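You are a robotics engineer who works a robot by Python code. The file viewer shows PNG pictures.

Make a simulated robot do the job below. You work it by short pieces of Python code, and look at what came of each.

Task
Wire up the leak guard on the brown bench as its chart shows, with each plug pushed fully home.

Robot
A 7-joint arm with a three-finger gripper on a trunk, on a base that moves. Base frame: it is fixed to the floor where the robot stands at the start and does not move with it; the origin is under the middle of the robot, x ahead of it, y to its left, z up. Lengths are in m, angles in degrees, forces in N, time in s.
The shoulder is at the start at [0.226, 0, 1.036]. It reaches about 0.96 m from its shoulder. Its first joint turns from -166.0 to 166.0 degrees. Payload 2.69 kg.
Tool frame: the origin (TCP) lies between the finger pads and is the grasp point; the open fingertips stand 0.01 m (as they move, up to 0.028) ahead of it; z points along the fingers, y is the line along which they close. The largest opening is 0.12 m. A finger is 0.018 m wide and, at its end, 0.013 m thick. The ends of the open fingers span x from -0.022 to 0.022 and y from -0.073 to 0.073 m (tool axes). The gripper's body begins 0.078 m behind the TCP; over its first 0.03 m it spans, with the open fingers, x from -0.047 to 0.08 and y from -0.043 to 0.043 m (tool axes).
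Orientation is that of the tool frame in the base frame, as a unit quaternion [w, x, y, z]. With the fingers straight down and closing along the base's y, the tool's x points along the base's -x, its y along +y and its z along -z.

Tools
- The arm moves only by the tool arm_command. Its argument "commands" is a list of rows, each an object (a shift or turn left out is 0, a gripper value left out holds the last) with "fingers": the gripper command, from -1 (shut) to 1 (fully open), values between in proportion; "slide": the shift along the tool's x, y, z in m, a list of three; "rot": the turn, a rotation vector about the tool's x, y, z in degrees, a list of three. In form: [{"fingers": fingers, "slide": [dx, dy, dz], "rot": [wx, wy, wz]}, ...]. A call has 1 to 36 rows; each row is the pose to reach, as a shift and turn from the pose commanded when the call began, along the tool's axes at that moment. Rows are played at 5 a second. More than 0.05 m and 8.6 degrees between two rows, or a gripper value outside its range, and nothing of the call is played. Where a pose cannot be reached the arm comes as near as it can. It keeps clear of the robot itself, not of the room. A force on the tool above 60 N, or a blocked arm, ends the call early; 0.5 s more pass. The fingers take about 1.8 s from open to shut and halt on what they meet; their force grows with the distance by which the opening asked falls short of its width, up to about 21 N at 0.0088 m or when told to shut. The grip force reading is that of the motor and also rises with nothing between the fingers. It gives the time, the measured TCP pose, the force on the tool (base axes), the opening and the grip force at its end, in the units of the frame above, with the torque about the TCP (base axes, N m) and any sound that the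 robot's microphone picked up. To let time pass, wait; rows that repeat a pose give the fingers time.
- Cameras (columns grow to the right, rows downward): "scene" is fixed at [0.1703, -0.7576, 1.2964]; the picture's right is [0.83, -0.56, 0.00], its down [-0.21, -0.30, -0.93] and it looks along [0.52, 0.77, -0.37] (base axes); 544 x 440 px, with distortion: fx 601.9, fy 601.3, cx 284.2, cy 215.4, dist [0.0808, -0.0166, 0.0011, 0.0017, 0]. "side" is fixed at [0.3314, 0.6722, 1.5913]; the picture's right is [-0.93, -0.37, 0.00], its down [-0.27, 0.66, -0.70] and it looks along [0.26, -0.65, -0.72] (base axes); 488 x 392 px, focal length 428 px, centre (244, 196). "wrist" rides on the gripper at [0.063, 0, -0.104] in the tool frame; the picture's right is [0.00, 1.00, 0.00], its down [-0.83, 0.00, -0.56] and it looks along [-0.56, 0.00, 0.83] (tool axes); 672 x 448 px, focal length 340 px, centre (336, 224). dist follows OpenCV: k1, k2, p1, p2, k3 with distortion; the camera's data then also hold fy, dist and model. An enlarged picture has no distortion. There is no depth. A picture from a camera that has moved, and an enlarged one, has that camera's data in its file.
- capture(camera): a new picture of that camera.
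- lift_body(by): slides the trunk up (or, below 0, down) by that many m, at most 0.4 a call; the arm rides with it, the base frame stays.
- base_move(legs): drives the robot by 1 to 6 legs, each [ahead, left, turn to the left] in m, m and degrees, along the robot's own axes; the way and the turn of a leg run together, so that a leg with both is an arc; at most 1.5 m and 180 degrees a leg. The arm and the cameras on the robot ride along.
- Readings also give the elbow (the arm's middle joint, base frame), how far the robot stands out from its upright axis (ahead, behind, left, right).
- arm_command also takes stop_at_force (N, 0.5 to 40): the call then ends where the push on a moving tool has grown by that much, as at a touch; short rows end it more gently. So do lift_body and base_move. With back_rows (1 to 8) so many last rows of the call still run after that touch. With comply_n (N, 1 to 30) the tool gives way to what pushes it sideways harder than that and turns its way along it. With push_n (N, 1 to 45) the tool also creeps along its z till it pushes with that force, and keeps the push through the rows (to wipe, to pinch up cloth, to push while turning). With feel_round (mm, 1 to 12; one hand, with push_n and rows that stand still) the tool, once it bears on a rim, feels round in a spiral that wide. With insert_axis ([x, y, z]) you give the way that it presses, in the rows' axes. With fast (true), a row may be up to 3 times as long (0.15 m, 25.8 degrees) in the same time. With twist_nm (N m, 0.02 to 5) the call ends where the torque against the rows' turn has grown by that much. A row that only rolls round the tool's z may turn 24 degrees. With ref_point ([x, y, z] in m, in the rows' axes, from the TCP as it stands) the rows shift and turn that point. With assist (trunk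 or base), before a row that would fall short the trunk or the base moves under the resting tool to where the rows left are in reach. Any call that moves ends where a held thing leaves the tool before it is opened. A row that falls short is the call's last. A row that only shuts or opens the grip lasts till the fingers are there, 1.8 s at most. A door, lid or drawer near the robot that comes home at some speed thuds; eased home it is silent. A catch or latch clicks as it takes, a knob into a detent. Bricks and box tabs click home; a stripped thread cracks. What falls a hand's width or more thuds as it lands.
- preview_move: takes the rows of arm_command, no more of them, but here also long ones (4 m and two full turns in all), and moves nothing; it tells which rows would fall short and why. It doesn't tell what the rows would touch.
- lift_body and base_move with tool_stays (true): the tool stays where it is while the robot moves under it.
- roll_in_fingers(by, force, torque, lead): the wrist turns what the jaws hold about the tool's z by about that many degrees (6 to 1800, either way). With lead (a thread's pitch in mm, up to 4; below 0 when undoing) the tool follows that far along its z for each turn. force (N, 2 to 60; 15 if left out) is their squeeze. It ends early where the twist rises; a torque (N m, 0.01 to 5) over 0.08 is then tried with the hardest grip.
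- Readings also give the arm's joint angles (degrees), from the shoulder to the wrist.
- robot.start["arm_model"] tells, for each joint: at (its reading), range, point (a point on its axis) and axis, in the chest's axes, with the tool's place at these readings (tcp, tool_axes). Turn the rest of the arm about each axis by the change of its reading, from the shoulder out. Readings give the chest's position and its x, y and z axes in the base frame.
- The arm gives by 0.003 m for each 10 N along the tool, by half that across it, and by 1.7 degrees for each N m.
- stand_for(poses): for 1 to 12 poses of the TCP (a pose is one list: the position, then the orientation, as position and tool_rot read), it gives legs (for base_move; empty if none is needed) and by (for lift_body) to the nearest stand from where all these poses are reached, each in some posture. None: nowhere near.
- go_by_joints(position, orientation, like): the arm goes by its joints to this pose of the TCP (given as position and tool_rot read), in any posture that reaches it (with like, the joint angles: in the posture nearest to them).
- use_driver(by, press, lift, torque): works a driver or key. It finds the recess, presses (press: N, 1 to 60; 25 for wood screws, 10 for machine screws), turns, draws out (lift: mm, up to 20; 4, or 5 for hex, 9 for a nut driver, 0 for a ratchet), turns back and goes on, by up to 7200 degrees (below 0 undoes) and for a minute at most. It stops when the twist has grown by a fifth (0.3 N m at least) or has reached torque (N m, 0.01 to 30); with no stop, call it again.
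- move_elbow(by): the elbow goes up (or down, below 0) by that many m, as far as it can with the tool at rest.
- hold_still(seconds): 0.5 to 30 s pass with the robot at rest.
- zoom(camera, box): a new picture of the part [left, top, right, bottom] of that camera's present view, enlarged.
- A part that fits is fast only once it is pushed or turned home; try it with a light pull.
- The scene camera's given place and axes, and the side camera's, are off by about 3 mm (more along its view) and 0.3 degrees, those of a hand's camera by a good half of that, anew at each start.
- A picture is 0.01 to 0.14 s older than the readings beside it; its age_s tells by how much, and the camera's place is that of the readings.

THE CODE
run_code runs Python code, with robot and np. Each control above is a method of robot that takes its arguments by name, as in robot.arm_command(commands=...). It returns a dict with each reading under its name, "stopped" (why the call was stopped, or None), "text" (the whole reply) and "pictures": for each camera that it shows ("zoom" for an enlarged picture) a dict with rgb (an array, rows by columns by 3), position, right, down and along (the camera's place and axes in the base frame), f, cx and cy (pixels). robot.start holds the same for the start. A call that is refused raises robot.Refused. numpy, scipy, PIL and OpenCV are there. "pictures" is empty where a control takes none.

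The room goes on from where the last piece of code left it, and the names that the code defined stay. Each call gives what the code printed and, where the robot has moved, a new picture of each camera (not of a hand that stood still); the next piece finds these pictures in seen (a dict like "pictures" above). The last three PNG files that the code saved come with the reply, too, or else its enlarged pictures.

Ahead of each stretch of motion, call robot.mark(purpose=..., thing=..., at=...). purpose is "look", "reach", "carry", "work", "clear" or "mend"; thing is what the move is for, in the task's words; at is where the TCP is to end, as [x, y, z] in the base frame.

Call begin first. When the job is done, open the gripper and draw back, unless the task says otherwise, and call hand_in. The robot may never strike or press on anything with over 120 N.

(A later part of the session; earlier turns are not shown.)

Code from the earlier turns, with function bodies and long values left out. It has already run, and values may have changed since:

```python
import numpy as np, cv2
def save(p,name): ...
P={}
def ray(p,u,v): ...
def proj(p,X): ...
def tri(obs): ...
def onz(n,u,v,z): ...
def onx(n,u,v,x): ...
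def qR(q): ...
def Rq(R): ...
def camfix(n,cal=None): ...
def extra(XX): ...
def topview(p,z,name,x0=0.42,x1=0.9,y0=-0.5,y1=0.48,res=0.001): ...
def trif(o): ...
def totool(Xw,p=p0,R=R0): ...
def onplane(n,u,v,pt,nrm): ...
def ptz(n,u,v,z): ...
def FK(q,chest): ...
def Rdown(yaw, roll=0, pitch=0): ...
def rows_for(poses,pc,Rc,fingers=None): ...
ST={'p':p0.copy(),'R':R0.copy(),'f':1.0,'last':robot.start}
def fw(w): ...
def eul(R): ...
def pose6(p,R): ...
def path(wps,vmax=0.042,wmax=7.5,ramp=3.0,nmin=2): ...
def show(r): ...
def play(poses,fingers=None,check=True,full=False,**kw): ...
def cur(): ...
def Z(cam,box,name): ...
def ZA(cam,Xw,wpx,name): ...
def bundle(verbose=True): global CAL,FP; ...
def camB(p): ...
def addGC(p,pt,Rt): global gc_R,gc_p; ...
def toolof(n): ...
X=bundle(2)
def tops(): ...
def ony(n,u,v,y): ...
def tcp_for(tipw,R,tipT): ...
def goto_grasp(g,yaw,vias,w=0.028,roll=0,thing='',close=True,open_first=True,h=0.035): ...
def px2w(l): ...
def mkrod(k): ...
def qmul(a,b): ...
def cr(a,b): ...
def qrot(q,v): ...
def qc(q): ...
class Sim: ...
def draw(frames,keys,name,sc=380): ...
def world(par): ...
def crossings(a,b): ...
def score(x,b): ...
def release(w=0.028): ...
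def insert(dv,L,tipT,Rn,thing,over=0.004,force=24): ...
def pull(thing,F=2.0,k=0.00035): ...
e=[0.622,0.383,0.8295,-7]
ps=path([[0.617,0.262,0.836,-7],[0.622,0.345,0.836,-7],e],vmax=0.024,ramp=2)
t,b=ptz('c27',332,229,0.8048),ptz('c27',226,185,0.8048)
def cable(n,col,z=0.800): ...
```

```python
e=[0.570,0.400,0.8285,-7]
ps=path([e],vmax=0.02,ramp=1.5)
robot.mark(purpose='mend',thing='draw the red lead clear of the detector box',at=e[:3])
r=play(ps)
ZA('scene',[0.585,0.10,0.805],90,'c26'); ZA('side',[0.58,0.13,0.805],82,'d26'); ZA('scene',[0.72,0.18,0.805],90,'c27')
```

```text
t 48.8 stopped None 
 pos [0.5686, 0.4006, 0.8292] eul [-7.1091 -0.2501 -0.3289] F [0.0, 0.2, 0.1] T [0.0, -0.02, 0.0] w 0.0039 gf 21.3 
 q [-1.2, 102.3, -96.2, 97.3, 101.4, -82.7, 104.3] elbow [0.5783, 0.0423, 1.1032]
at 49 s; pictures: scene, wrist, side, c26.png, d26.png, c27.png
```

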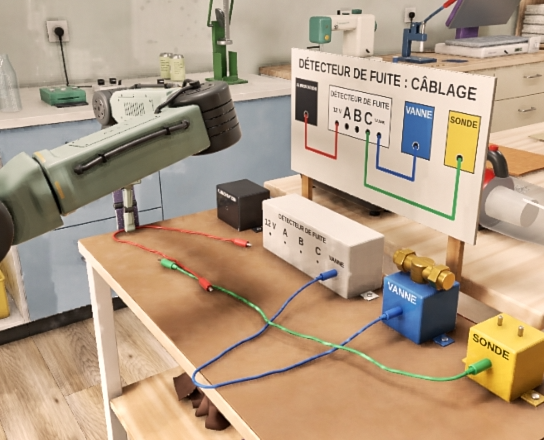

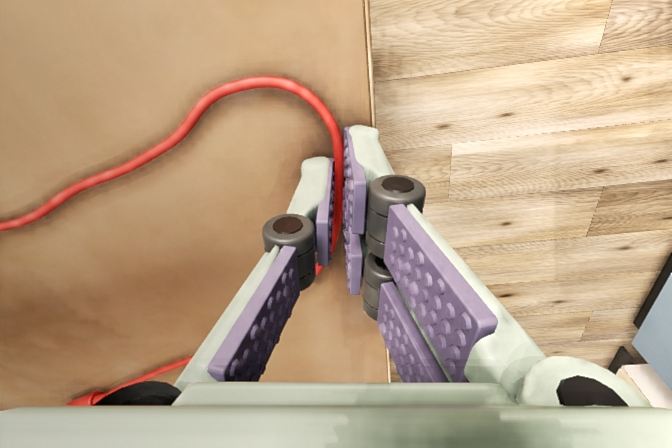

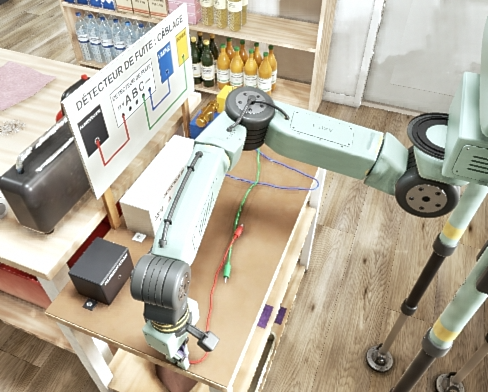

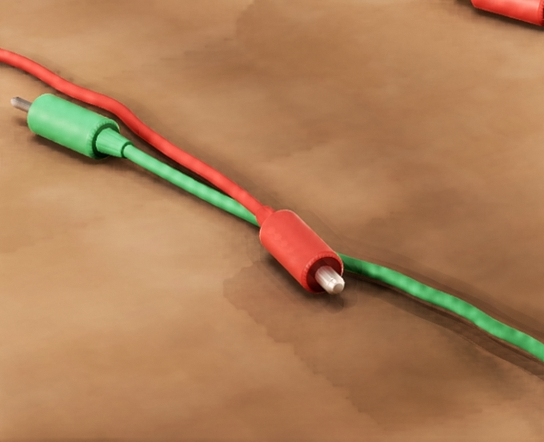

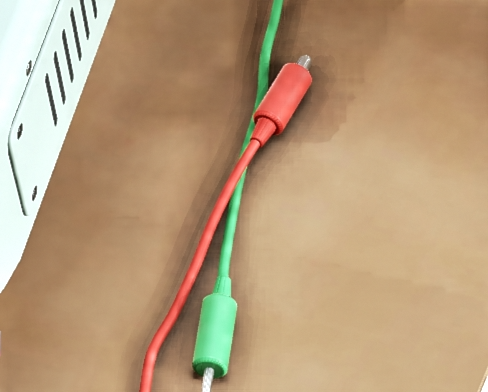

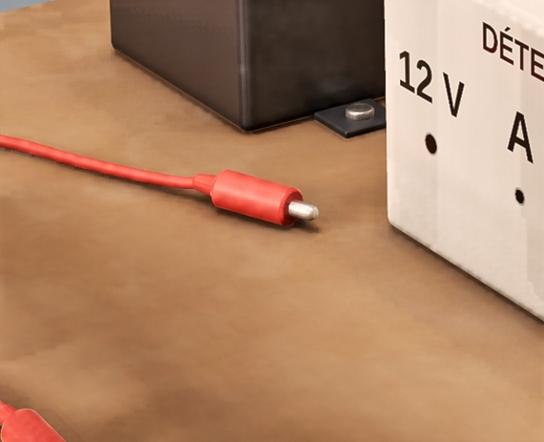

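```python
t,b=ptz('c27',318,213,0.8048),ptz('c27',195,182,0.8048); print('r2',t,b,np.degrees(np.arctan2(*(t-b)[1::-1])))
t,e1=trif([('c26',337,287),('d26',305,57)]); b,e2=trif([('c26',261,212),('d26',256,141)]); print('r1',t,b,e1,e2,np.linalg.norm(t-b))
d=t-b; d[2]=0; d/=np.linalg.norm(d); yaw=np.degrees(np.arctan2(d[1],d[0]))
g=b+d*(0.0403-0.0258); print(g,yaw)
c=ST['p'].copy()
robot.mark(purpose='clear',thing='loop of the red lead',at=[float(c[0]),float(c[1]),float(c[2]+0.02)])
play([(ST['p'],ST['R'])],[fw(0.019)],check=False)
ps=path([[c[0],c[1]-0.001,c[2]+0.02,-9],[0.577,0.28,0.885,-45],[g[0],g[1]+0.02,0.872,yaw+3],[g[0],g[1],0.852,yaw]],vmax=0.04)
robot.mark(purpose='reach',thing='first plug of the red lead',at=[float(g[0]),float(g[1]),0.830])
r=play(ps,[fw(0.019)]*len(ps))
Z('wrist',[240,90,438,290],'w28'); ZA('scene',[0.585,0.09,0.812],90,'c28')
```

```text
r2 [0.7357 0.1767 0.8048] [0.7149 0.2216 0.8048] -65.14039777203477
r1 [0.583  0.0565 0.8045] [0.5841 0.1054 0.8068] [np.float64(0.4), np.float64(0.4)] [np.float64(0.3), np.float64(0.3)] 0.048978055727213594
[0.5838 0.0909 0.8068] -91.26246751311862
t 49.8 stopped None 
 pos [0.5687, 0.4005, 0.8292] eul [-7.1094 -0.1357 -0.336 ] F [0.8, -1.1, -0.1] T [0.0, 0.0, 0.05] w 0.0184 gf 0.1 
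 q [-1.2, 102.3, -96.2, 97.3, 101.5, -82.7, 104.3] elbow [0.5783, 0.0423, 1.1032]
t 53.2 stopped None 
 pos [0.5815, 0.0909, 0.8529] eul [-91.1344  -0.0834  -0.2423] F [-0.5, 0.6, -0.7] T [0.01, 0.01, 0.02] w 0.0184 gf 0.1 
 q [51.6, 108.6, -89.8, 129.4, 104.8, -78.6, 167.5] elbow [0.4635, -0.2443, 1.1507]
at 53 s; pictures: scene, wrist, side, w28.png, c28.png
```

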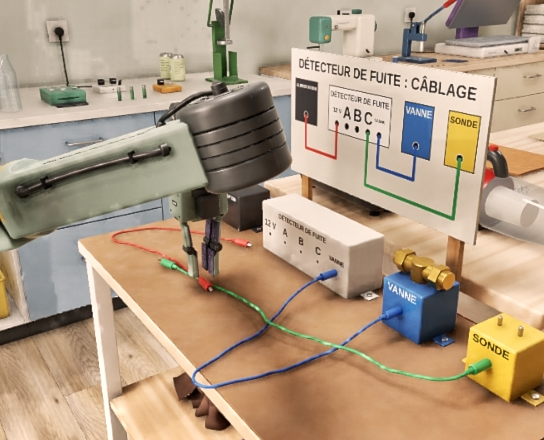

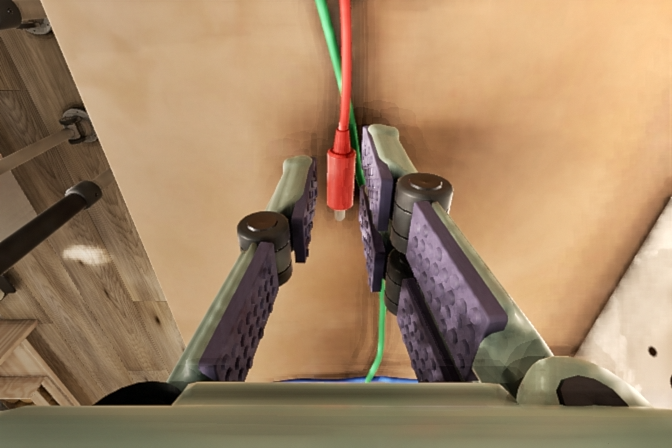

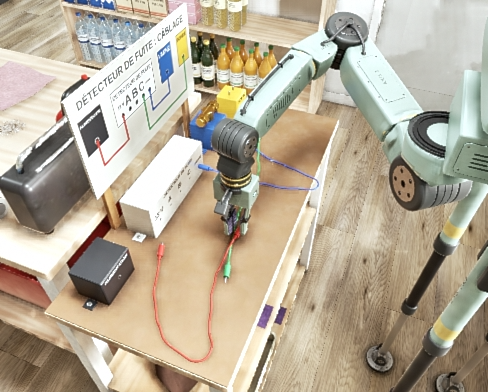

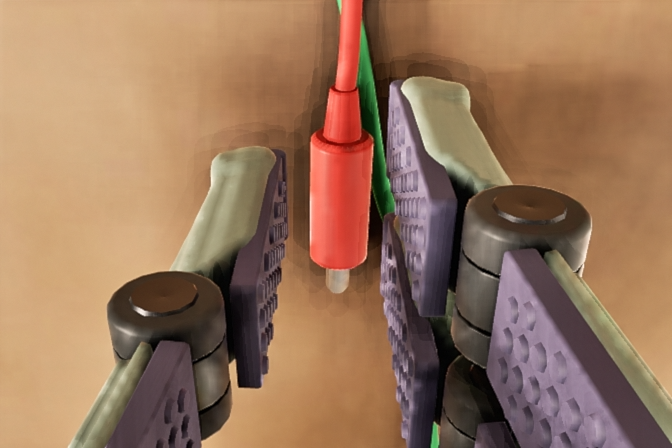

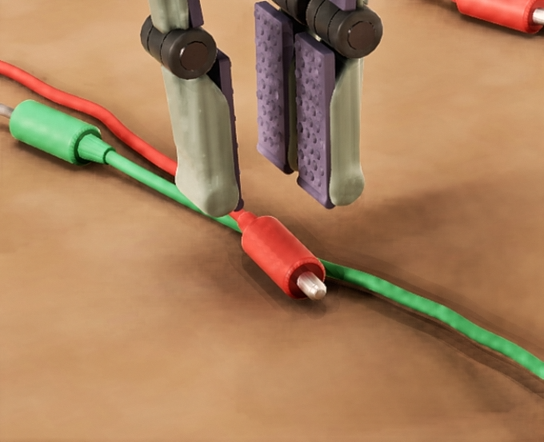

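```python
addGC(P['w28'],*cur()); pc,Rc=toolof('w28'); print(pc,eul(Rc),'cmd',ST['p'])
t,e=trif([('w28',337.5,287),('c28',319,292)]); b,e2=trif([('w28',345,92),('c28',238,215)]); print('tip',t,totool(t,pc,Rc),e,'boot',b,totool(b,pc,Rc),e2)
print(np.array([totool(ptz('w28',*uv,z),pc,Rc) for uv,z in [((309,143),0.8063),((374,145),0.8063),((310,250),0.805),((368,252),0.805)]]))
print('green',np.array([totool(ptz('w28',*uv,0.801),pc,Rc) for uv in [(364,70),(370,120),(377,170),(386,208)]]))
# green height from the scene and side views
Wg=cable('d26','g',0.800)
for uv in [(352,264),(380,273),(420,290),(460,311)]:
    best=None
    for z in np.arange(0.797,0.82,0.0005):
        q=ptz('c26',*uv,z); W=cable('d26','g',z); k=abs(W[:,1]-q[1])<0.001
        if k.any():
            er=abs(W[k,0].mean()-q[0])
            if best is None or er<best[0]: best=(er,q)
    print(uv,best)
```

```text
[0.5826 0.09   0.8519] [-91.2336  -0.0355  -0.0993] cmd [0.5838 0.0909 0.852 ]
tip [0.5834 0.0561 0.8049] [-0.0338  0.0016  0.047 ] [np.float64(0.9), np.float64(0.9)] boot [0.5843 0.1047 0.8084] [0.0148 0.0015 0.0435] [np.float64(2.1), np.float64(2.1)]
[[ 0.0024 -0.0039  0.0456]
 [ 0.0021  0.0097  0.0456]
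 [-0.024  -0.004   0.0469]
 [-0.0245  0.0093  0.0469]]
green [[ 0.0161  0.0074  0.0509]
 [ 0.0055  0.0089  0.0509]
 [-0.006   0.0109  0.0509]
 [-0.0153  0.0133  0.0509]]
(352, 264) (np.float64(5.516822212225936e-05), array([0.5954, 0.0718, 0.801 ]))
(380, 273) (np.float64(0.00012447896574463435), array([0.599 , 0.0617, 0.8015]))
(420, 290) (np.float64(8.647400426764484e-05), array([0.6026, 0.0448, 0.8025]))
(460, 311) (np.float64(0.0011026654935007985), array([0.6067, 0.0294, 0.8015]))
at 53 s; pictures: none, as the robot has not moved
```

```python
g=ST['p']+ST['R']@np.array([0.001,0.0026,0]); g[2]=0.8306; yaw=eul(ST['R'])[0]-0.3
ps=path([[g[0],g[1],0.842,yaw],[*g,yaw]],vmax=0.012,ramp=1.5)
robot.mark(purpose='reach',thing='first plug of the red lead',at=[float(v) for v in g])
r=play(ps+[ps[-1]],[fw(0.019)]*len(ps)+[-1])
Z('wrist',[240,90,438,290],'w29'); ZA('scene',[0.585,0.08,0.812],90,'c29')
```

```text
t 55.0 stopped None 
 pos [0.5848, 0.0909, 0.8311] eul [-91.4584  -0.1641  -0.16  ] F [0.0, -0.2, 2.5] T [-0.06, -0.06, 0.03] w 0.0128 gf 20.8 
 q [50.5, 107.1, -92.9, 129.3, 101.7, -77.3, 168.6] elbow [0.4746, -0.2435, 1.1365]
at 55 s; pictures: scene, wrist, side, w29.png, c29.png
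```

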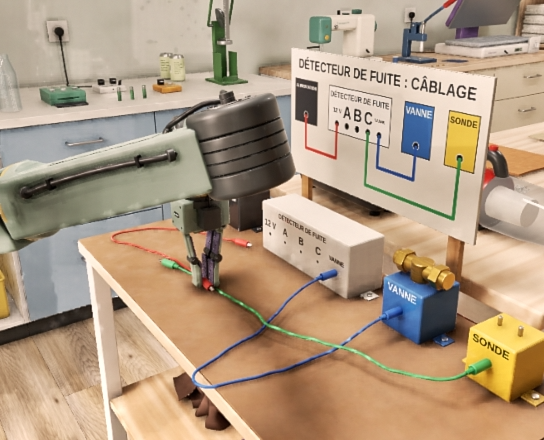

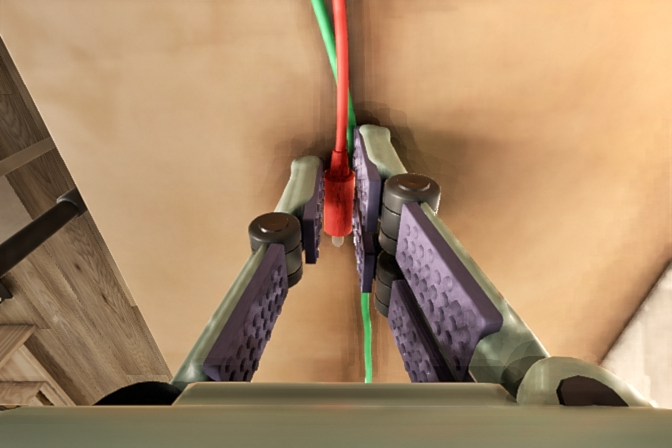

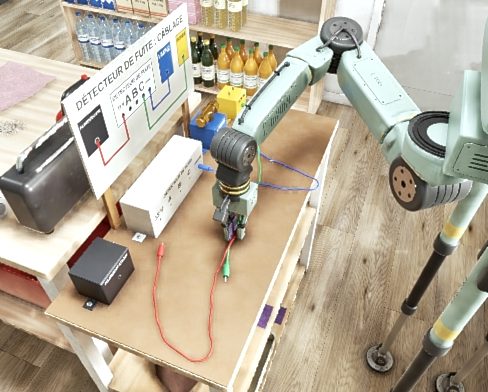

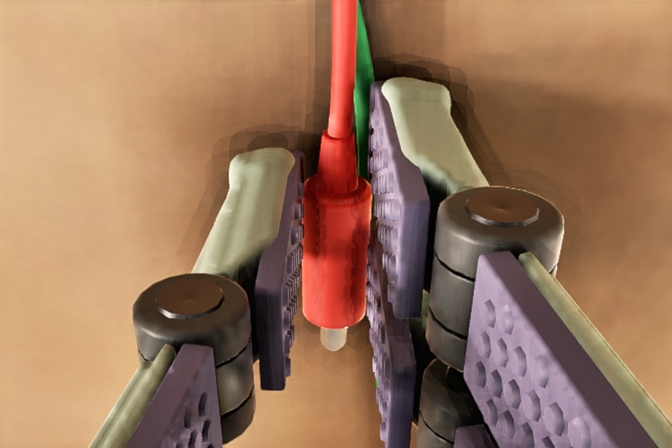

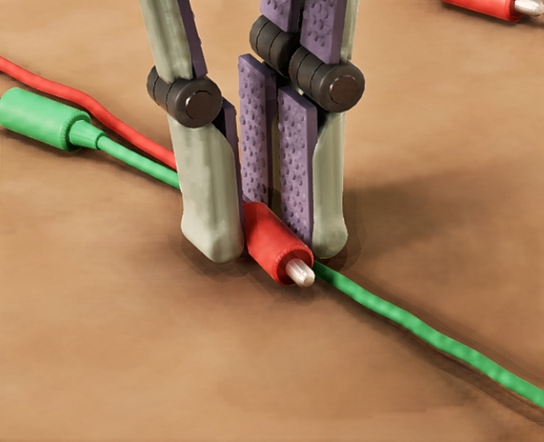

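```python
addGC(P['w29'],*cur()); pc,Rc=toolof('w29')
t,e=trif([('w29',333,343),('c29',307,279)]); print(totool(t,pc,Rc),e)
c=ST['p'].copy(); y0=eul(ST['R'])[0]
ps=path([[c[0]+0.001,c[1],c[2]+0.015,y0],[c[0]+0.012,c[1]+0.006,c[2]+0.04,y0+9]],vmax=0.02,ramp=1.5)
robot.mark(purpose='carry',thing='red plug to the 12 V socket',at=[0.713,0.1384,0.864])
r=play(ps)
Z('wrist',[240,90,438,290],'w30'); ZA('scene',[0.59,0.08,0.83],90,'c30'); ZA('side',[0.59,0.08,0.84],82,'d30')
```

```text
[-0.0349  0.001   0.0264] [np.float64(0.3), np.float64(0.3)]
t 56.2 stopped None 
 pos [0.5969, 0.0984, 0.871] eul [-82.6198  -0.0757  -0.0861] F [0.6, -0.4, 0.1] T [0.0, -0.01, 0.0] w 0.0128 gf 20.9 
 q [50.0, 108.9, -87.4, 125.8, 107.0, -81.2, 157.5] elbow [0.4712, -0.2386, 1.1523]
at 56 s; pictures: scene, wrist, side, w30.png, c30.png, d30.png
```

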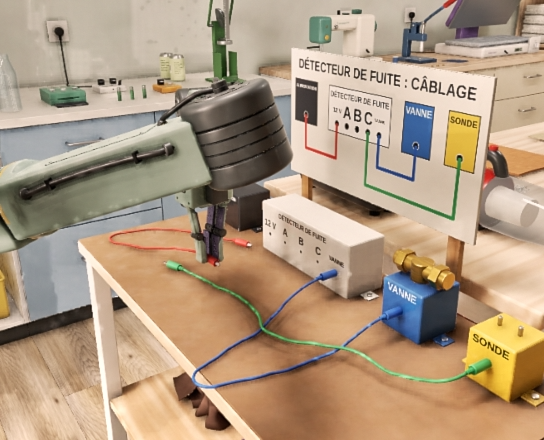

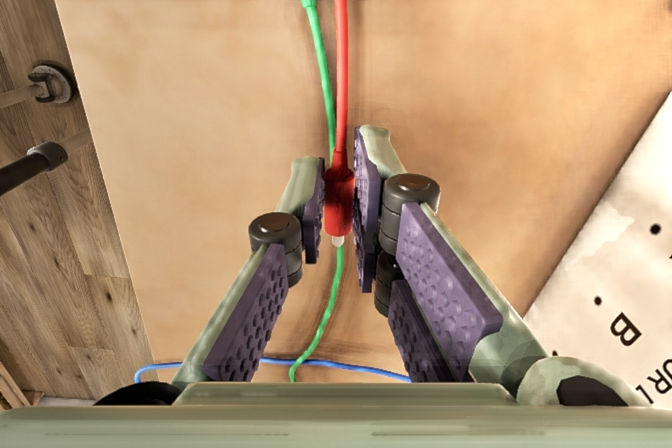

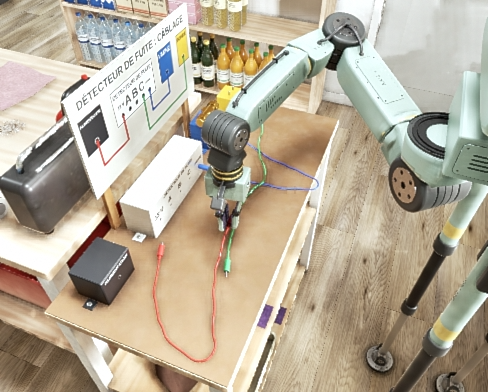

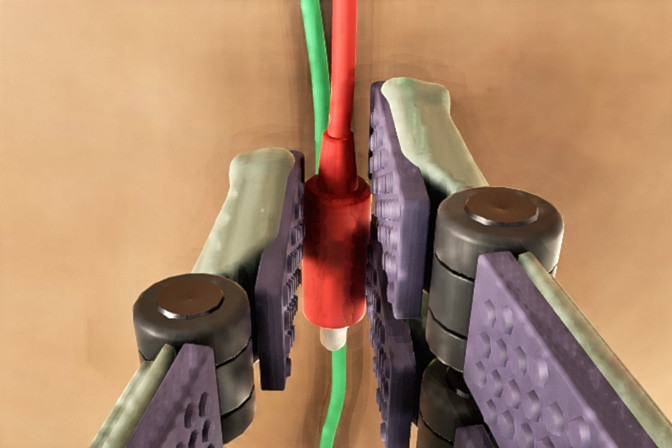

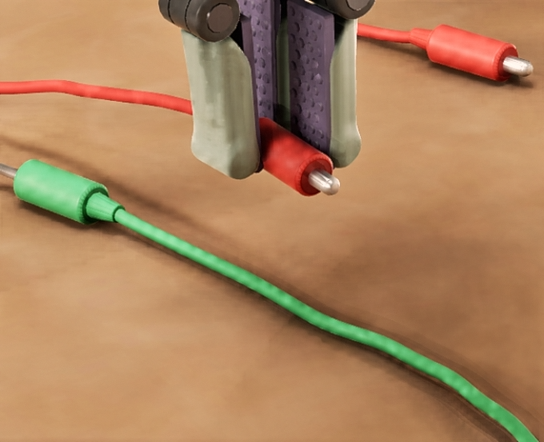

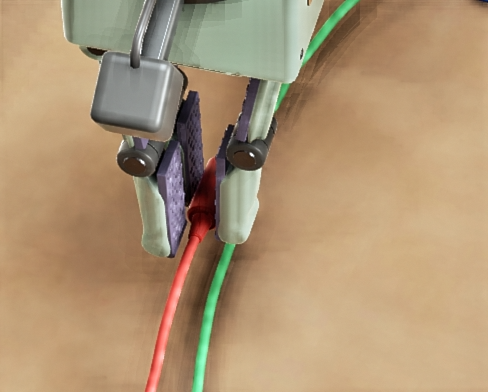

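```python
addGC(P['w30'],*cur()); pc,Rc=toolof('w30')
t,e=trif([('w30',333,343),('c30',333,186)]); b,e2=trif([('w30',339.5,136),('d30',197,233)]); print(totool(t,pc,Rc),e,totool(b,pc,Rc),e2)
# pitch from the body's edges in the scene view
a1=totool(onplane('c30',262,119,pc,Rc[:,1]),pc,Rc);a2=totool(onplane('c30',322,152,pc,Rc[:,1]),pc,Rc);a3=totool(onplane('c30',263,168,pc,Rc[:,1]),pc,Rc);a4=totool(onplane('c30',303,193,pc,Rc[:,1]),pc,Rc)
print(a1,a2,a3,a4)
tipT=np.array([-0.0349,-0.0002,0.0264])
S=X['12V']; Rn=Rdown(0.5,pitch=-2.0); print(Rn[:,0],Rn[:,2]); g=tcp_for(S+[-0.008,0.0008,0],Rn,tipT); print(g)
ps=path([[0.655,0.122,0.882,-48,-1],[0.695,0.138,0.869,-5,-2],[*g,0.5,-2.0]],vmax=0.03,wmax=7.5,ramp=2)
robot.mark(purpose='carry',thing='red plug to the 12 V socket',at=[float(v) for v in g])
r=play(ps)
Z('wrist',[260,190,420,297],'w31'); ZA('scene',S-[0.02,0,0],90,'c31'); ZA('side',S-[0.02,0,0],82,'d31')
```

```text
[-0.0343  0.0008  0.0257] [np.float64(0.6), np.float64(0.6)] [0.0121 0.0015 0.0239] [np.float64(0.8), np.float64(0.8)]
[-0.0007 -0.      0.0166] [-0.0298  0.      0.0167] [0.0001 0.     0.0324] [-0.0195  0.      0.0332]
[-0.9994 -0.0087 -0.0349] [ 0.0349  0.0003 -0.9994]
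[0.7117 0.1391 0.8634]
t 59.5 stopped None 
 pos [0.71, 0.1389, 0.8648] eul [ 0.5797 -2.1752 -0.3548] F [-0.6, 0.0, -0.3] T [0.02, 0.02, 0.0] w 0.0128 gf 21.5 
 q [36.1, 100.1, -88.2, 103.9, 98.0, -88.9, 67.4] elbow [0.5332, -0.1805, 1.0986]
at 59 s; pictures: scene, wrist, side, w31.png, c31.png, d31.png
```

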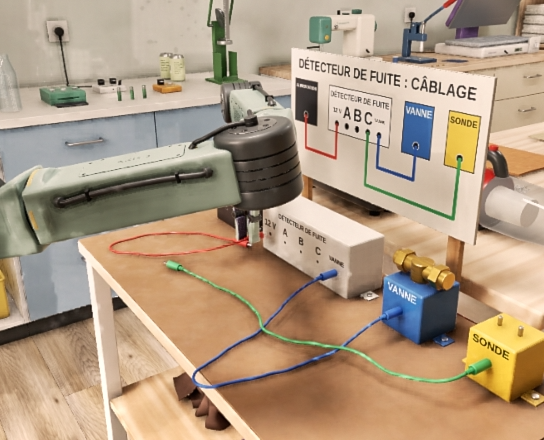

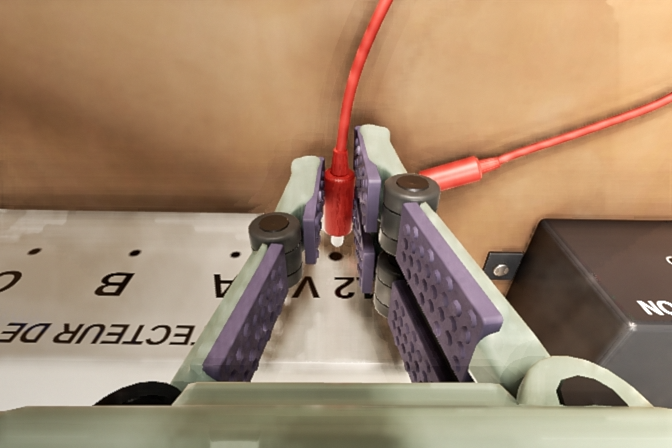

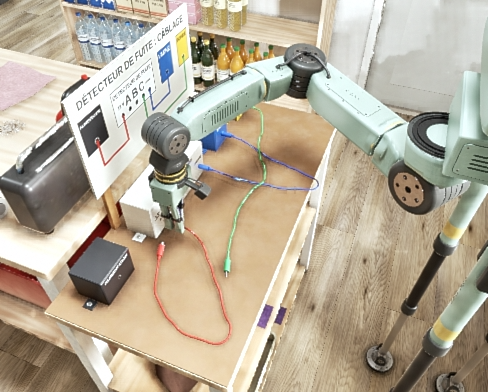

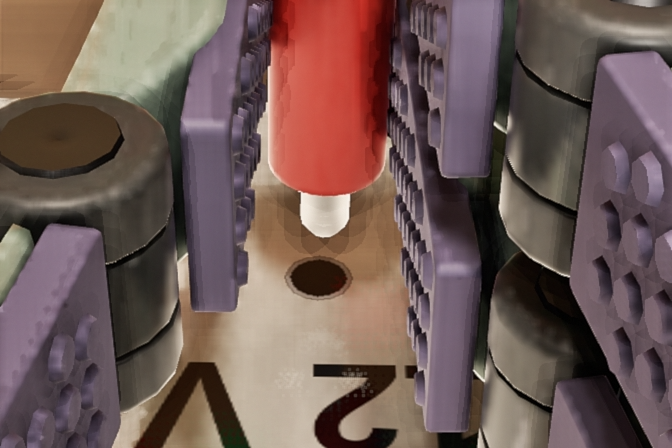

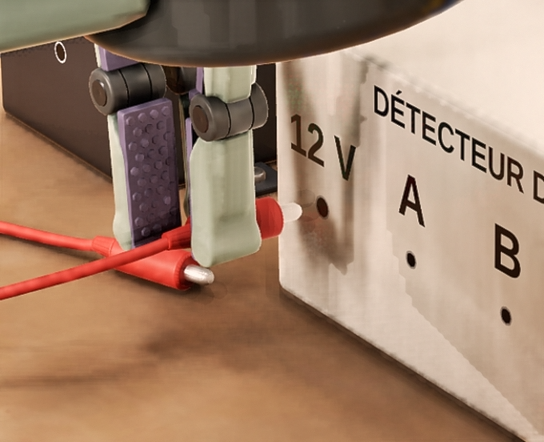

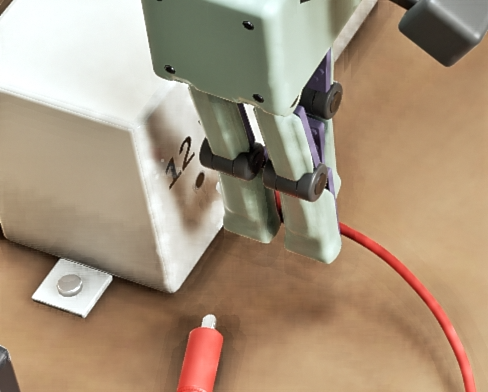

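```python
addGC(P['w31'],*cur()); pc,Rc=toolof('w31')
t,e=trif([('w31',324.5,231),('c31',300,210)]); print('tip',t,e,totool(t,pc,Rc))
h,e=trif([('w31',319,277.5),('c31',322,207.5)]); print('hole',h,e,'hole-tip',h-t)
a=ony('c31',164,240,t[1]+0.0008); print('boot',a,np.degrees(np.arctan2((t-a)[2],(t-a)[0])))
dv=h-t
assert np.abs(dv[1:]).max()<0.003
r=insert(dv,0.0093,tipT,Rdown(0.8,pitch=-2.0),'push the red plug home in the 12 V socket',over=0.007,force=26)
if 'snap' in r['text'] and not r['stopped']: pull('light pull on the red plug',F=2.5,k=0.00034)
Z('wrist',[260,160,420,290],'w9'); ZA('scene',S-[0.02,0,0],90,'c9')
```

```text
tip [0.7481 0.1401 0.8386] [np.float64(0.1), np.float64(0.1)] [-0.0379  0.0011  0.0284]
hole [0.7561 0.1395 0.8377] [np.float64(0.1), np.float64(0.1)] hole-tip [ 0.008  -0.0005 -0.0009]
boot [0.6979 0.1409 0.8402] -1.832441115525997
t: 61.2
position: [0.7284, 0.1375, 0.8632]
tool_rot: [0.008, -0.008, 1.0, -0.003]
contact_force: [-16.6, -3.2, 2.2]
wrist_torque: [-0.06, 0.37, -0.05]
gripper_width: 0.0128
gripper_force: 21.5
joint angles: [34.1, 100.1, -89.2, 98.6, 99.2, -89.3, 63.6]
elbow: [0.5342, -0.1717, 1.0955]
joints allow a turn about the tool's z of: [110.0, -230.0]
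trunk travel left (down, up): [-0.611, 0.002]
robot x, y, heading: [0.0009, -0.0002, 0.1]
stands out: [0.774, 0.306, 0.306, 0.306]
chest position: [0.1251, 0.0013, 1.0314]
chest axes: [[1.0, -0.0001, 0.0013], [0.0001, 1.0, 0.0002], [-0.0013, -0.0002, 1.0]]
heard: snap
depth [ 0.0087 -0.0009  0.0006]
t 61.8 stopped None 
 pos [0.728, 0.1374, 0.8628] eul [ 0.9221 -1.7159 -0.3576] F [-2.7, 0.2, -0.5] T [-0.02, 0.1, 0.01] w 0.0128 gf 21.1 
 q [34.6, 100.1, -89.0, 99.7, 98.5, -88.8, 64.3] elbow [0.5402, -0.1717, 1.0946]
mean [-2.45, 0.24, -0.77]
at 62 s; pictures: scene, wrist, side, w9.png, c9.png
```

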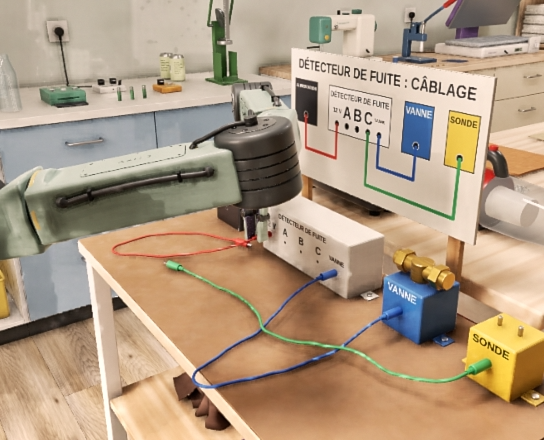

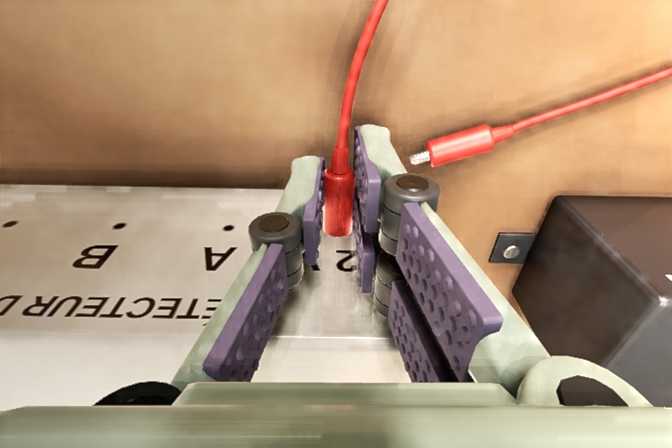

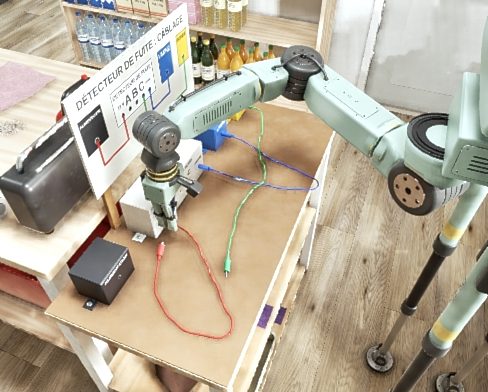

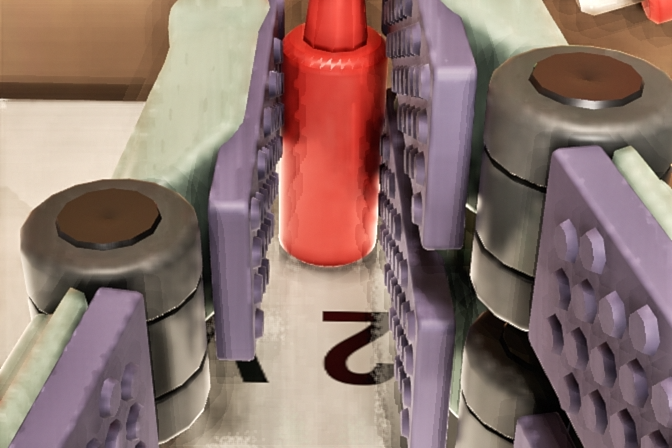

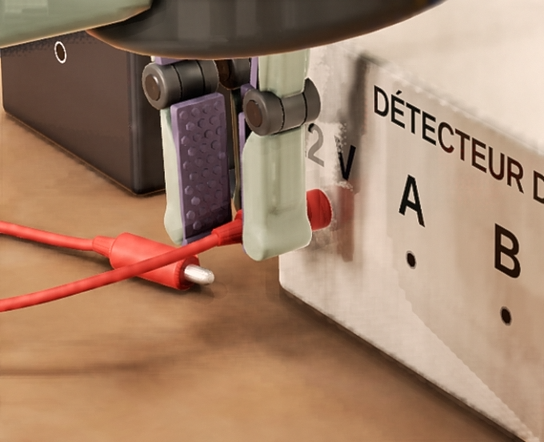

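```python
pull('light pull on the red plug',F=2.5,k=0.00038)
ZA('scene',[0.57,0.18,0.805],90,'c32'); ZA('side',[0.57,0.18,0.805],82,'d32'); Z('wrist',[400,90,560,197],'w32')
```

```text
t 62.5 stopped None 
 pos [0.729, 0.1379, 0.8628] eul [ 0.9191 -2.0614 -0.1311] F [2.9, 0.9, -1.4] T [0.01, -0.03, 0.03] w 0.0128 gf 21.1 
 q [34.9, 100.2, -88.9, 100.1, 98.2, -88.6, 64.5] elbow [0.5397, -0.1717, 1.0923]
mean [2.97, 0.81, -1.11]
at 63 s; pictures: scene, wrist, side, c32.png, d32.png, w32.png
```

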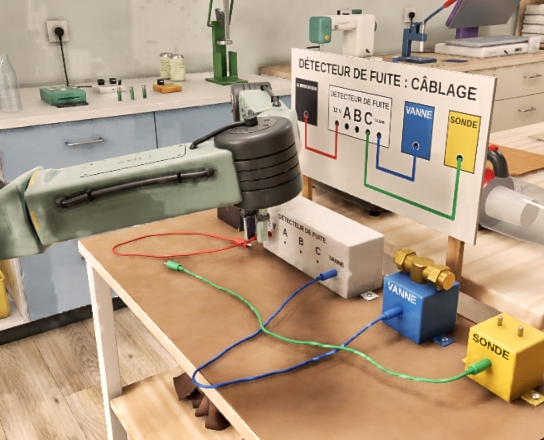

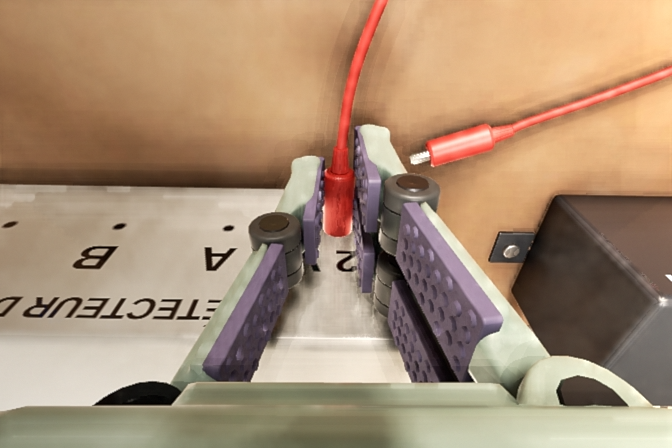

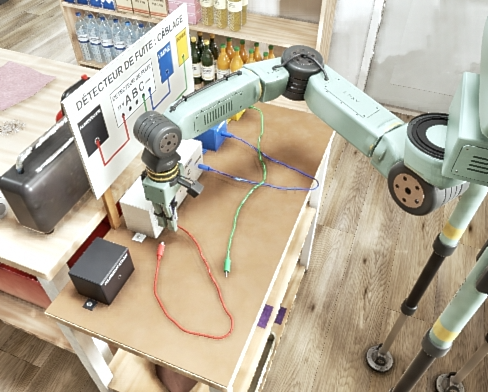

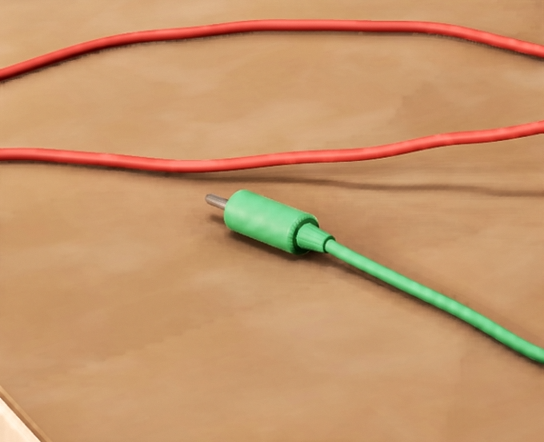

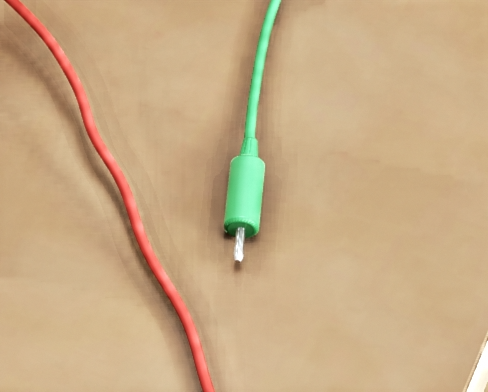

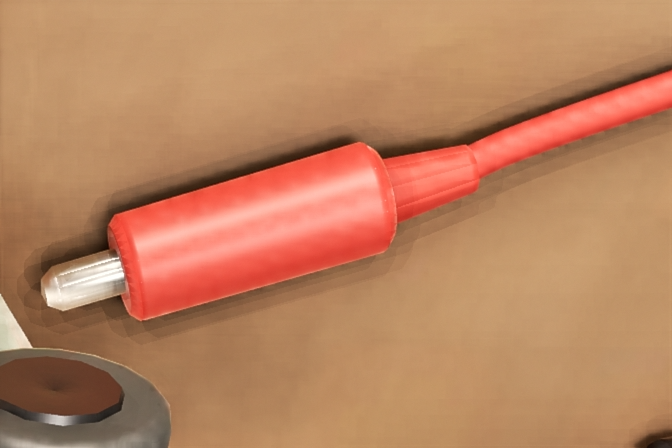

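```python
t,e1=trif([('c32',207,198),('d32',238,261)]); b,e2=trif([('c32',329,245),('d32',250,140)]); print(t,b,e1,e2,np.linalg.norm(t-b))
d=t-b; d[2]=0; d/=np.linalg.norm(d); yaw=np.degrees(np.arctan2(d[1],d[0]))
g=(t+b)/2+d*(0.027-0.0137-0.0265); g[2]=0.8277; print(g,yaw)
c=ST['p'].copy()
robot.mark(purpose='clear',thing='first plug of the red lead',at=[float(c[0]-0.004),float(c[1]),float(c[2]+0.025)])
play([(ST['p'],ST['R'])],[fw(0.028)],check=False)
r=goto_grasp(g,yaw,[[c[0]-0.006,c[1],c[2]+0.024,1,-2],[0.64,0.155,0.905,yaw*0.55]],thing='second plug of the green lead')
Z('wrist',[240,110,438,290],'w33'); ZA('side',t,82,'d33'); ZA('scene',X['12V']-[0.02,0,0],90,'c33')
```

```text
[0.5607 0.2069 0.8043] [0.5778 0.1558 0.8045] [np.float64(0.1), np.float64(0.1)] [np.float64(0.1), np.float64(0.1)] 0.053924547968280105
[0.5735 0.1688 0.8277] 108.52072774420799
t 63.3 stopped None 
 pos [0.7258, 0.1393, 0.8646] eul [ 0.9191 -2.0614 -0.1311] F [-0.3, 0.4, 0.1] T [0.0, 0.0, 0.02] w 0.0276 gf 0.0 
 q [35.0, 100.2, -88.8, 100.5, 98.3, -88.6, 64.8] elbow [0.5359, -0.1753, 1.0928]
t 68.2 stopped None 
 pos [0.5716, 0.1682, 0.8287] eul [108.5518   0.0669   0.093 ] F [-0.3, -0.5, -0.1] T [-0.02, 0.01, 0.02] w 0.0127 gf 21.3 
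 q [37.4, 91.3, -85.7, 126.7, 93.8, -92.7, -19.0] elbow [0.5299, -0.1894, 1.0454]
at 68 s; pictures: scene, wrist, side, w33.png, d33.png, c33.png
```

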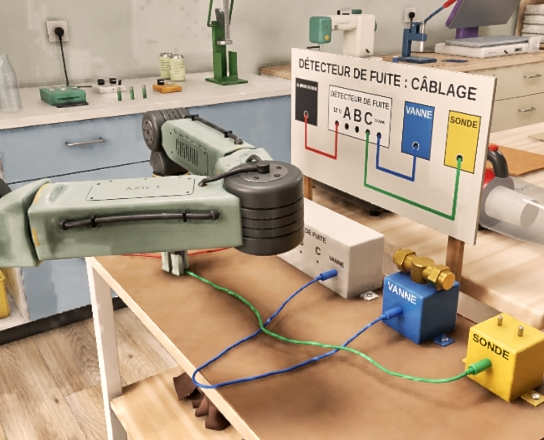

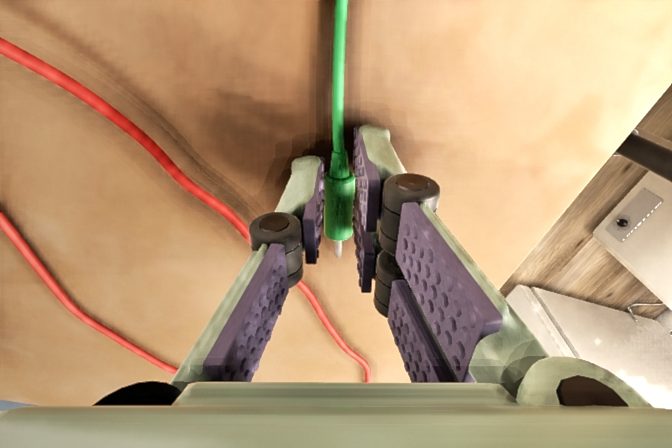

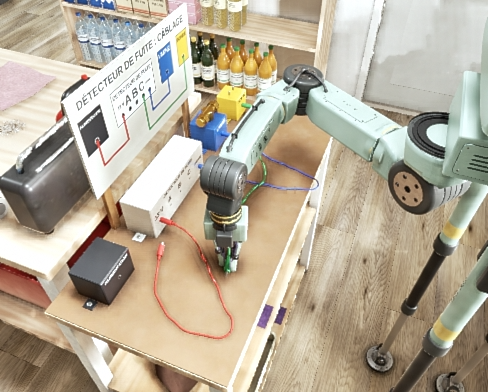

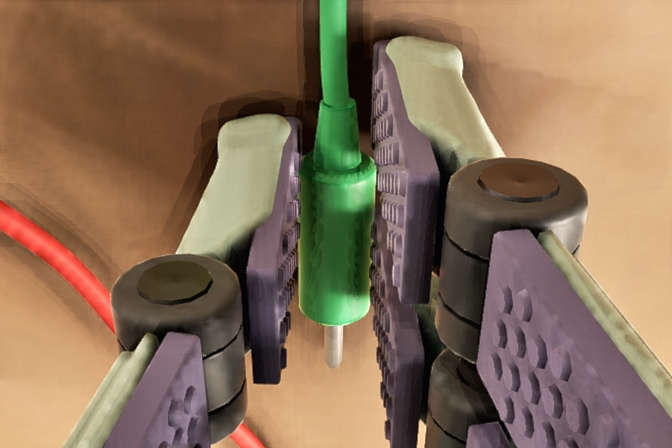

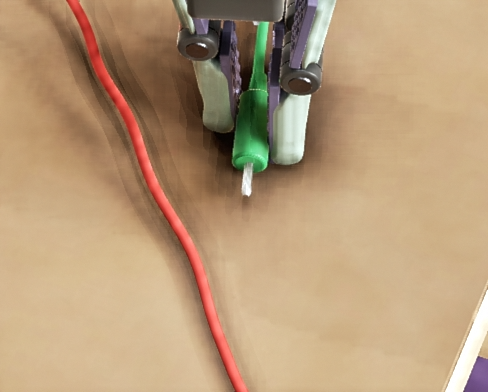

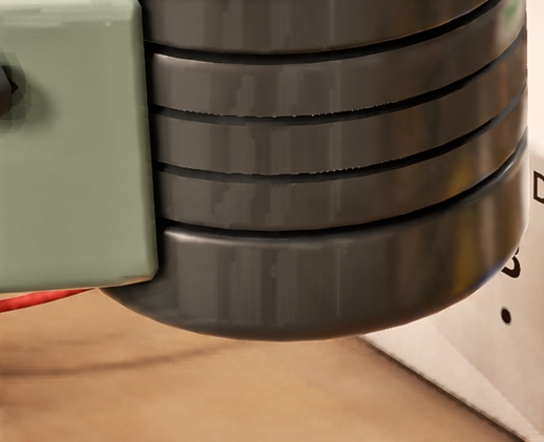

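```python
addGC(P['w33'],*cur()); pc,Rc=toolof('w33')
t,e=trif([('w33',333,364),('d33',246,194)]); print(totool(t,pc,Rc),e)
tipT=np.array([-0.0405,-0.0003,0.0240])
S=X['C']; Rn=Rdown(0); g=tcp_for(S+[-0.008,0.0005,0],Rn,tipT); print(g)
c=ST['p']
ps=path([[c[0]+0.003,c[1]-0.015,0.862,101],[0.60,0.06,0.895,55],[0.655,-0.006,0.875,10],[*g,0]],vmax=0.035,wmax=7.5,ramp=2.5)
robot.mark(purpose='carry',thing='green plug to socket C',at=[float(v) for v in g])
r=play(ps)
Z('wrist',[260,190,420,297],'w34'); ZA('scene',S-[0.02,0,0],90,'c34'); ZA('side',S-[0.02,0,0],82,'d34')
```

```text
[-0.0407  0.0002  0.0231] [np.float64(1.2), np.float64(1.2)]
[ 0.7073 -0.011   0.8622]
t 72.3 stopped None 
 pos [0.7055, -0.0092, 0.8639] eul [-0.2292  0.      0.    ] F [-0.1, 0.0, 0.5] T [0.01, -0.01, 0.01] w 0.0127 gf 20.7 
 q [55.3, 97.5, -85.7, 107.3, 98.4, -91.9, 52.5] elbow [0.4594, -0.2724, 1.0824]
at 72 s; pictures: scene, wrist, side, w34.png, c34.png, d34.png
```

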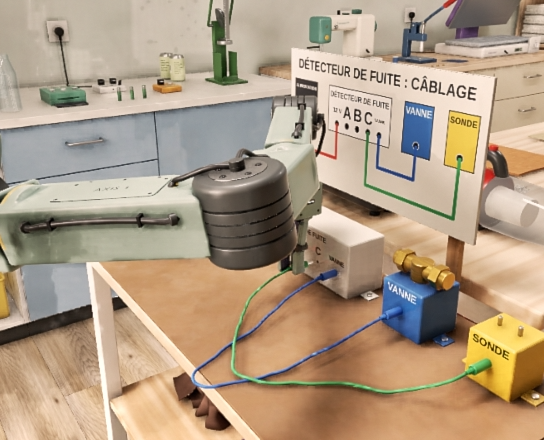

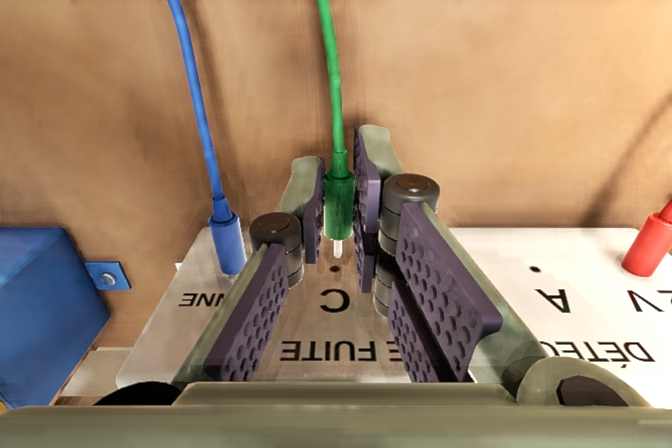

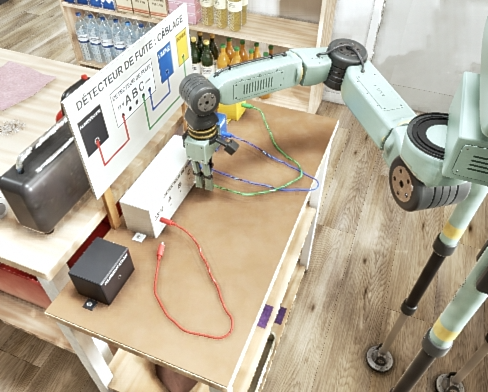

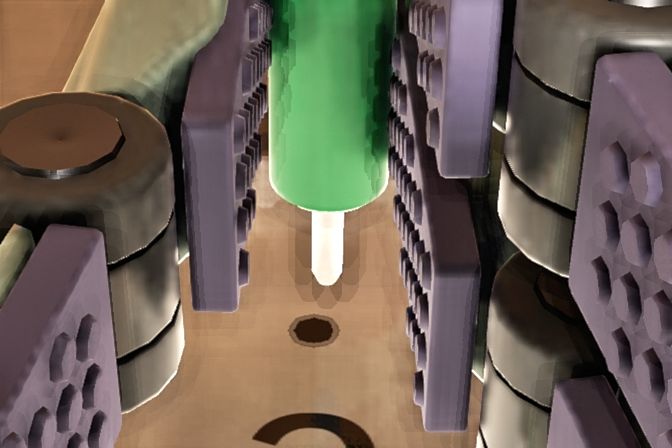

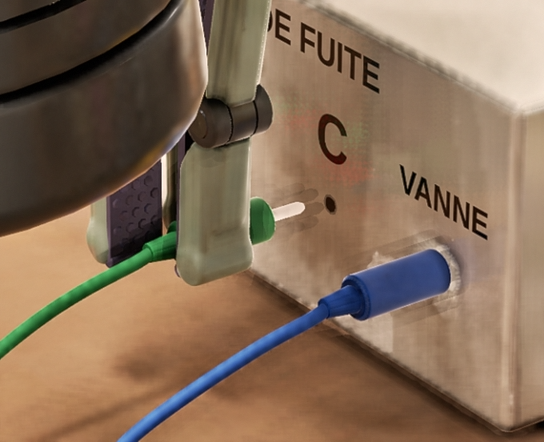

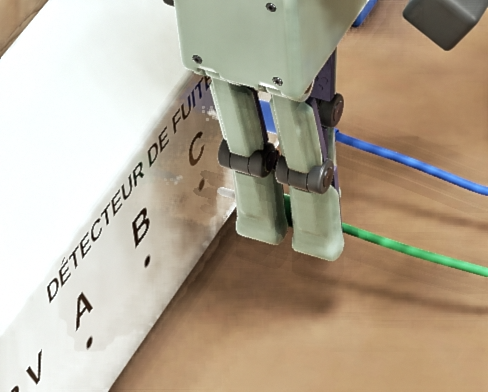

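```python
addGC(P['w34'],*cur()); pc,Rc=toolof('w34')
t,e=trif([('w34',326.5,281),('c34',304,207)]); print('tip',t,e,totool(t,pc,Rc))
h,e=trif([('w34',314,330),('c34',330,205)]); print('hole',h,e,'hole-tip',h-t)
dv=h-t
assert np.abs(dv[1:]).max()<0.0035
r=insert(dv,0.014,tipT,Rdown(0.2),'push the green plug home in socket C',over=0.007,force=26)
if 'snap' in r['text'] and not r['stopped']: pull('light pull on the green plug',F=2.5,k=0.00039)
Z('wrist',[260,160,420,290],'w9'); ZA('scene',S-[0.02,0,0],90,'c9')
```

```text
tip [ 0.7468 -0.0112  0.8396] [np.float64(0.2), np.float64(0.2)] [-0.0421  0.0012  0.0247]
hole [ 0.7552 -0.0127  0.8386] [np.float64(0.3), np.float64(0.3)] hole-tip [ 0.0083 -0.0015 -0.001 ]
t: 74.2
position: [0.7282, -0.012, 0.8627]
tool_rot: [-0.008, -0.004, 1.0, -0.001]
contact_force: [-16.9, 0.4, 0.4]
wrist_torque: [0.01, 0.35, 0.04]
gripper_width: 0.0127
gripper_force: 20.8
joint angles: [52.3, 97.7, -86.8, 101.2, 98.9, -92.3, 48.7]
elbow: [0.4723, -0.2624, 1.0825]
joints allow a turn about the tool's z of: [130.0, -220.0]
trunk travel left (down, up): [-0.611, 0.002]
robot x, y, heading: [0.0009, -0.0002, 0.1]
stands out: [0.784, 0.306, 0.306, 0.33]
chest position: [0.1245, 0.0002, 1.0318]
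chest axes: [[1.0, 0.0, 0.0012], [0.0, 1.0, 0.0], [-0.0012, 0.0, 1.0]]
heard: snap
depth [0.0126 0.0006 0.0015]
t 74.9 stopped None 
 pos [0.7278, -0.0112, 0.8615] eul [ 0.4584 -0.0005  0.1146] F [0.1, 2.4, 0.1] T [0.03, 0.02, 0.11] w 0.0127 gf 21.3 
 q [53.1, 97.6, -86.5, 102.4, 98.2, -91.7, 49.2] elbow [0.4681, -0.2638, 1.0793]
mean [0.08, 1.02, 0.68]
at 75 s; pictures: scene, wrist, side, w9.png, c9.png
```

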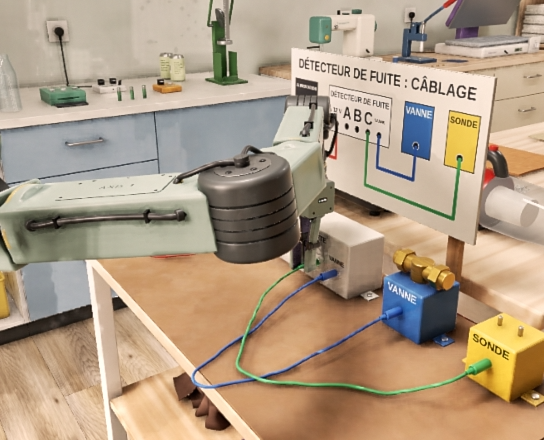

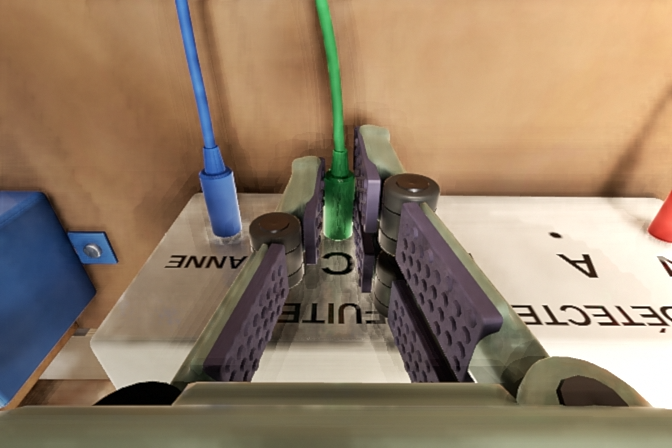

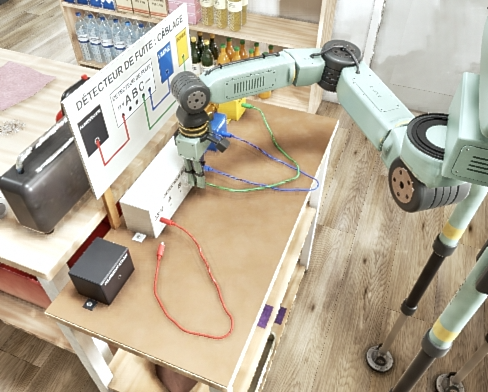

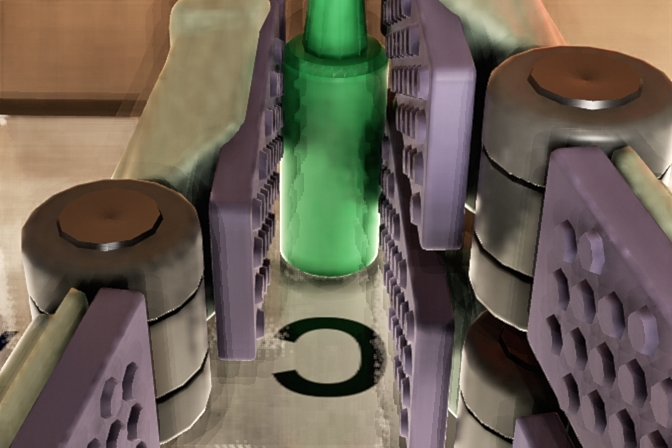

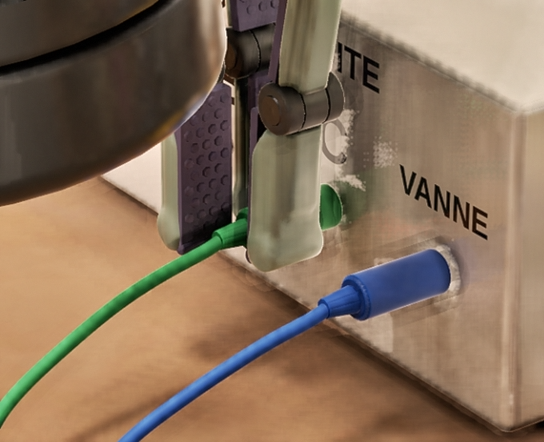

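```python
r=pull('light pull on the green plug',F=3.0,k=0.00038)
assert r['mean force'][0]>1.0
a=[ptz('w32',*uv,0.8046) for uv in [(43,290),(476,168)]]; b_=[ptz('c27',318,213,0.8046),ptz('c27',195,182,0.8046)]; print(a,b_)
ZA('side',[0.725,0.2,0.805],82,'d35')
```

```text
t 75.6 stopped None 
 pos [0.7277, -0.0112, 0.8614] eul [ 0.573  -0.2292 -0.0011] F [4.5, 1.0, 0.0] T [0.03, -0.02, 0.1] w 0.0127 gf 20.7 
 q [53.1, 97.6, -86.5, 102.6, 98.1, -91.5, 49.3] elbow [0.4697, -0.2604, 1.0775]
mean [3.99, 1.72, -0.33]
[array([0.7357, 0.177 , 0.8046]), array([0.7194, 0.2249, 0.8046])] [array([0.736 , 0.177 , 0.8046]), array([0.7151, 0.222 , 0.8046])]
at 76 s; pictures: scene, wrist, side, d35.png
```

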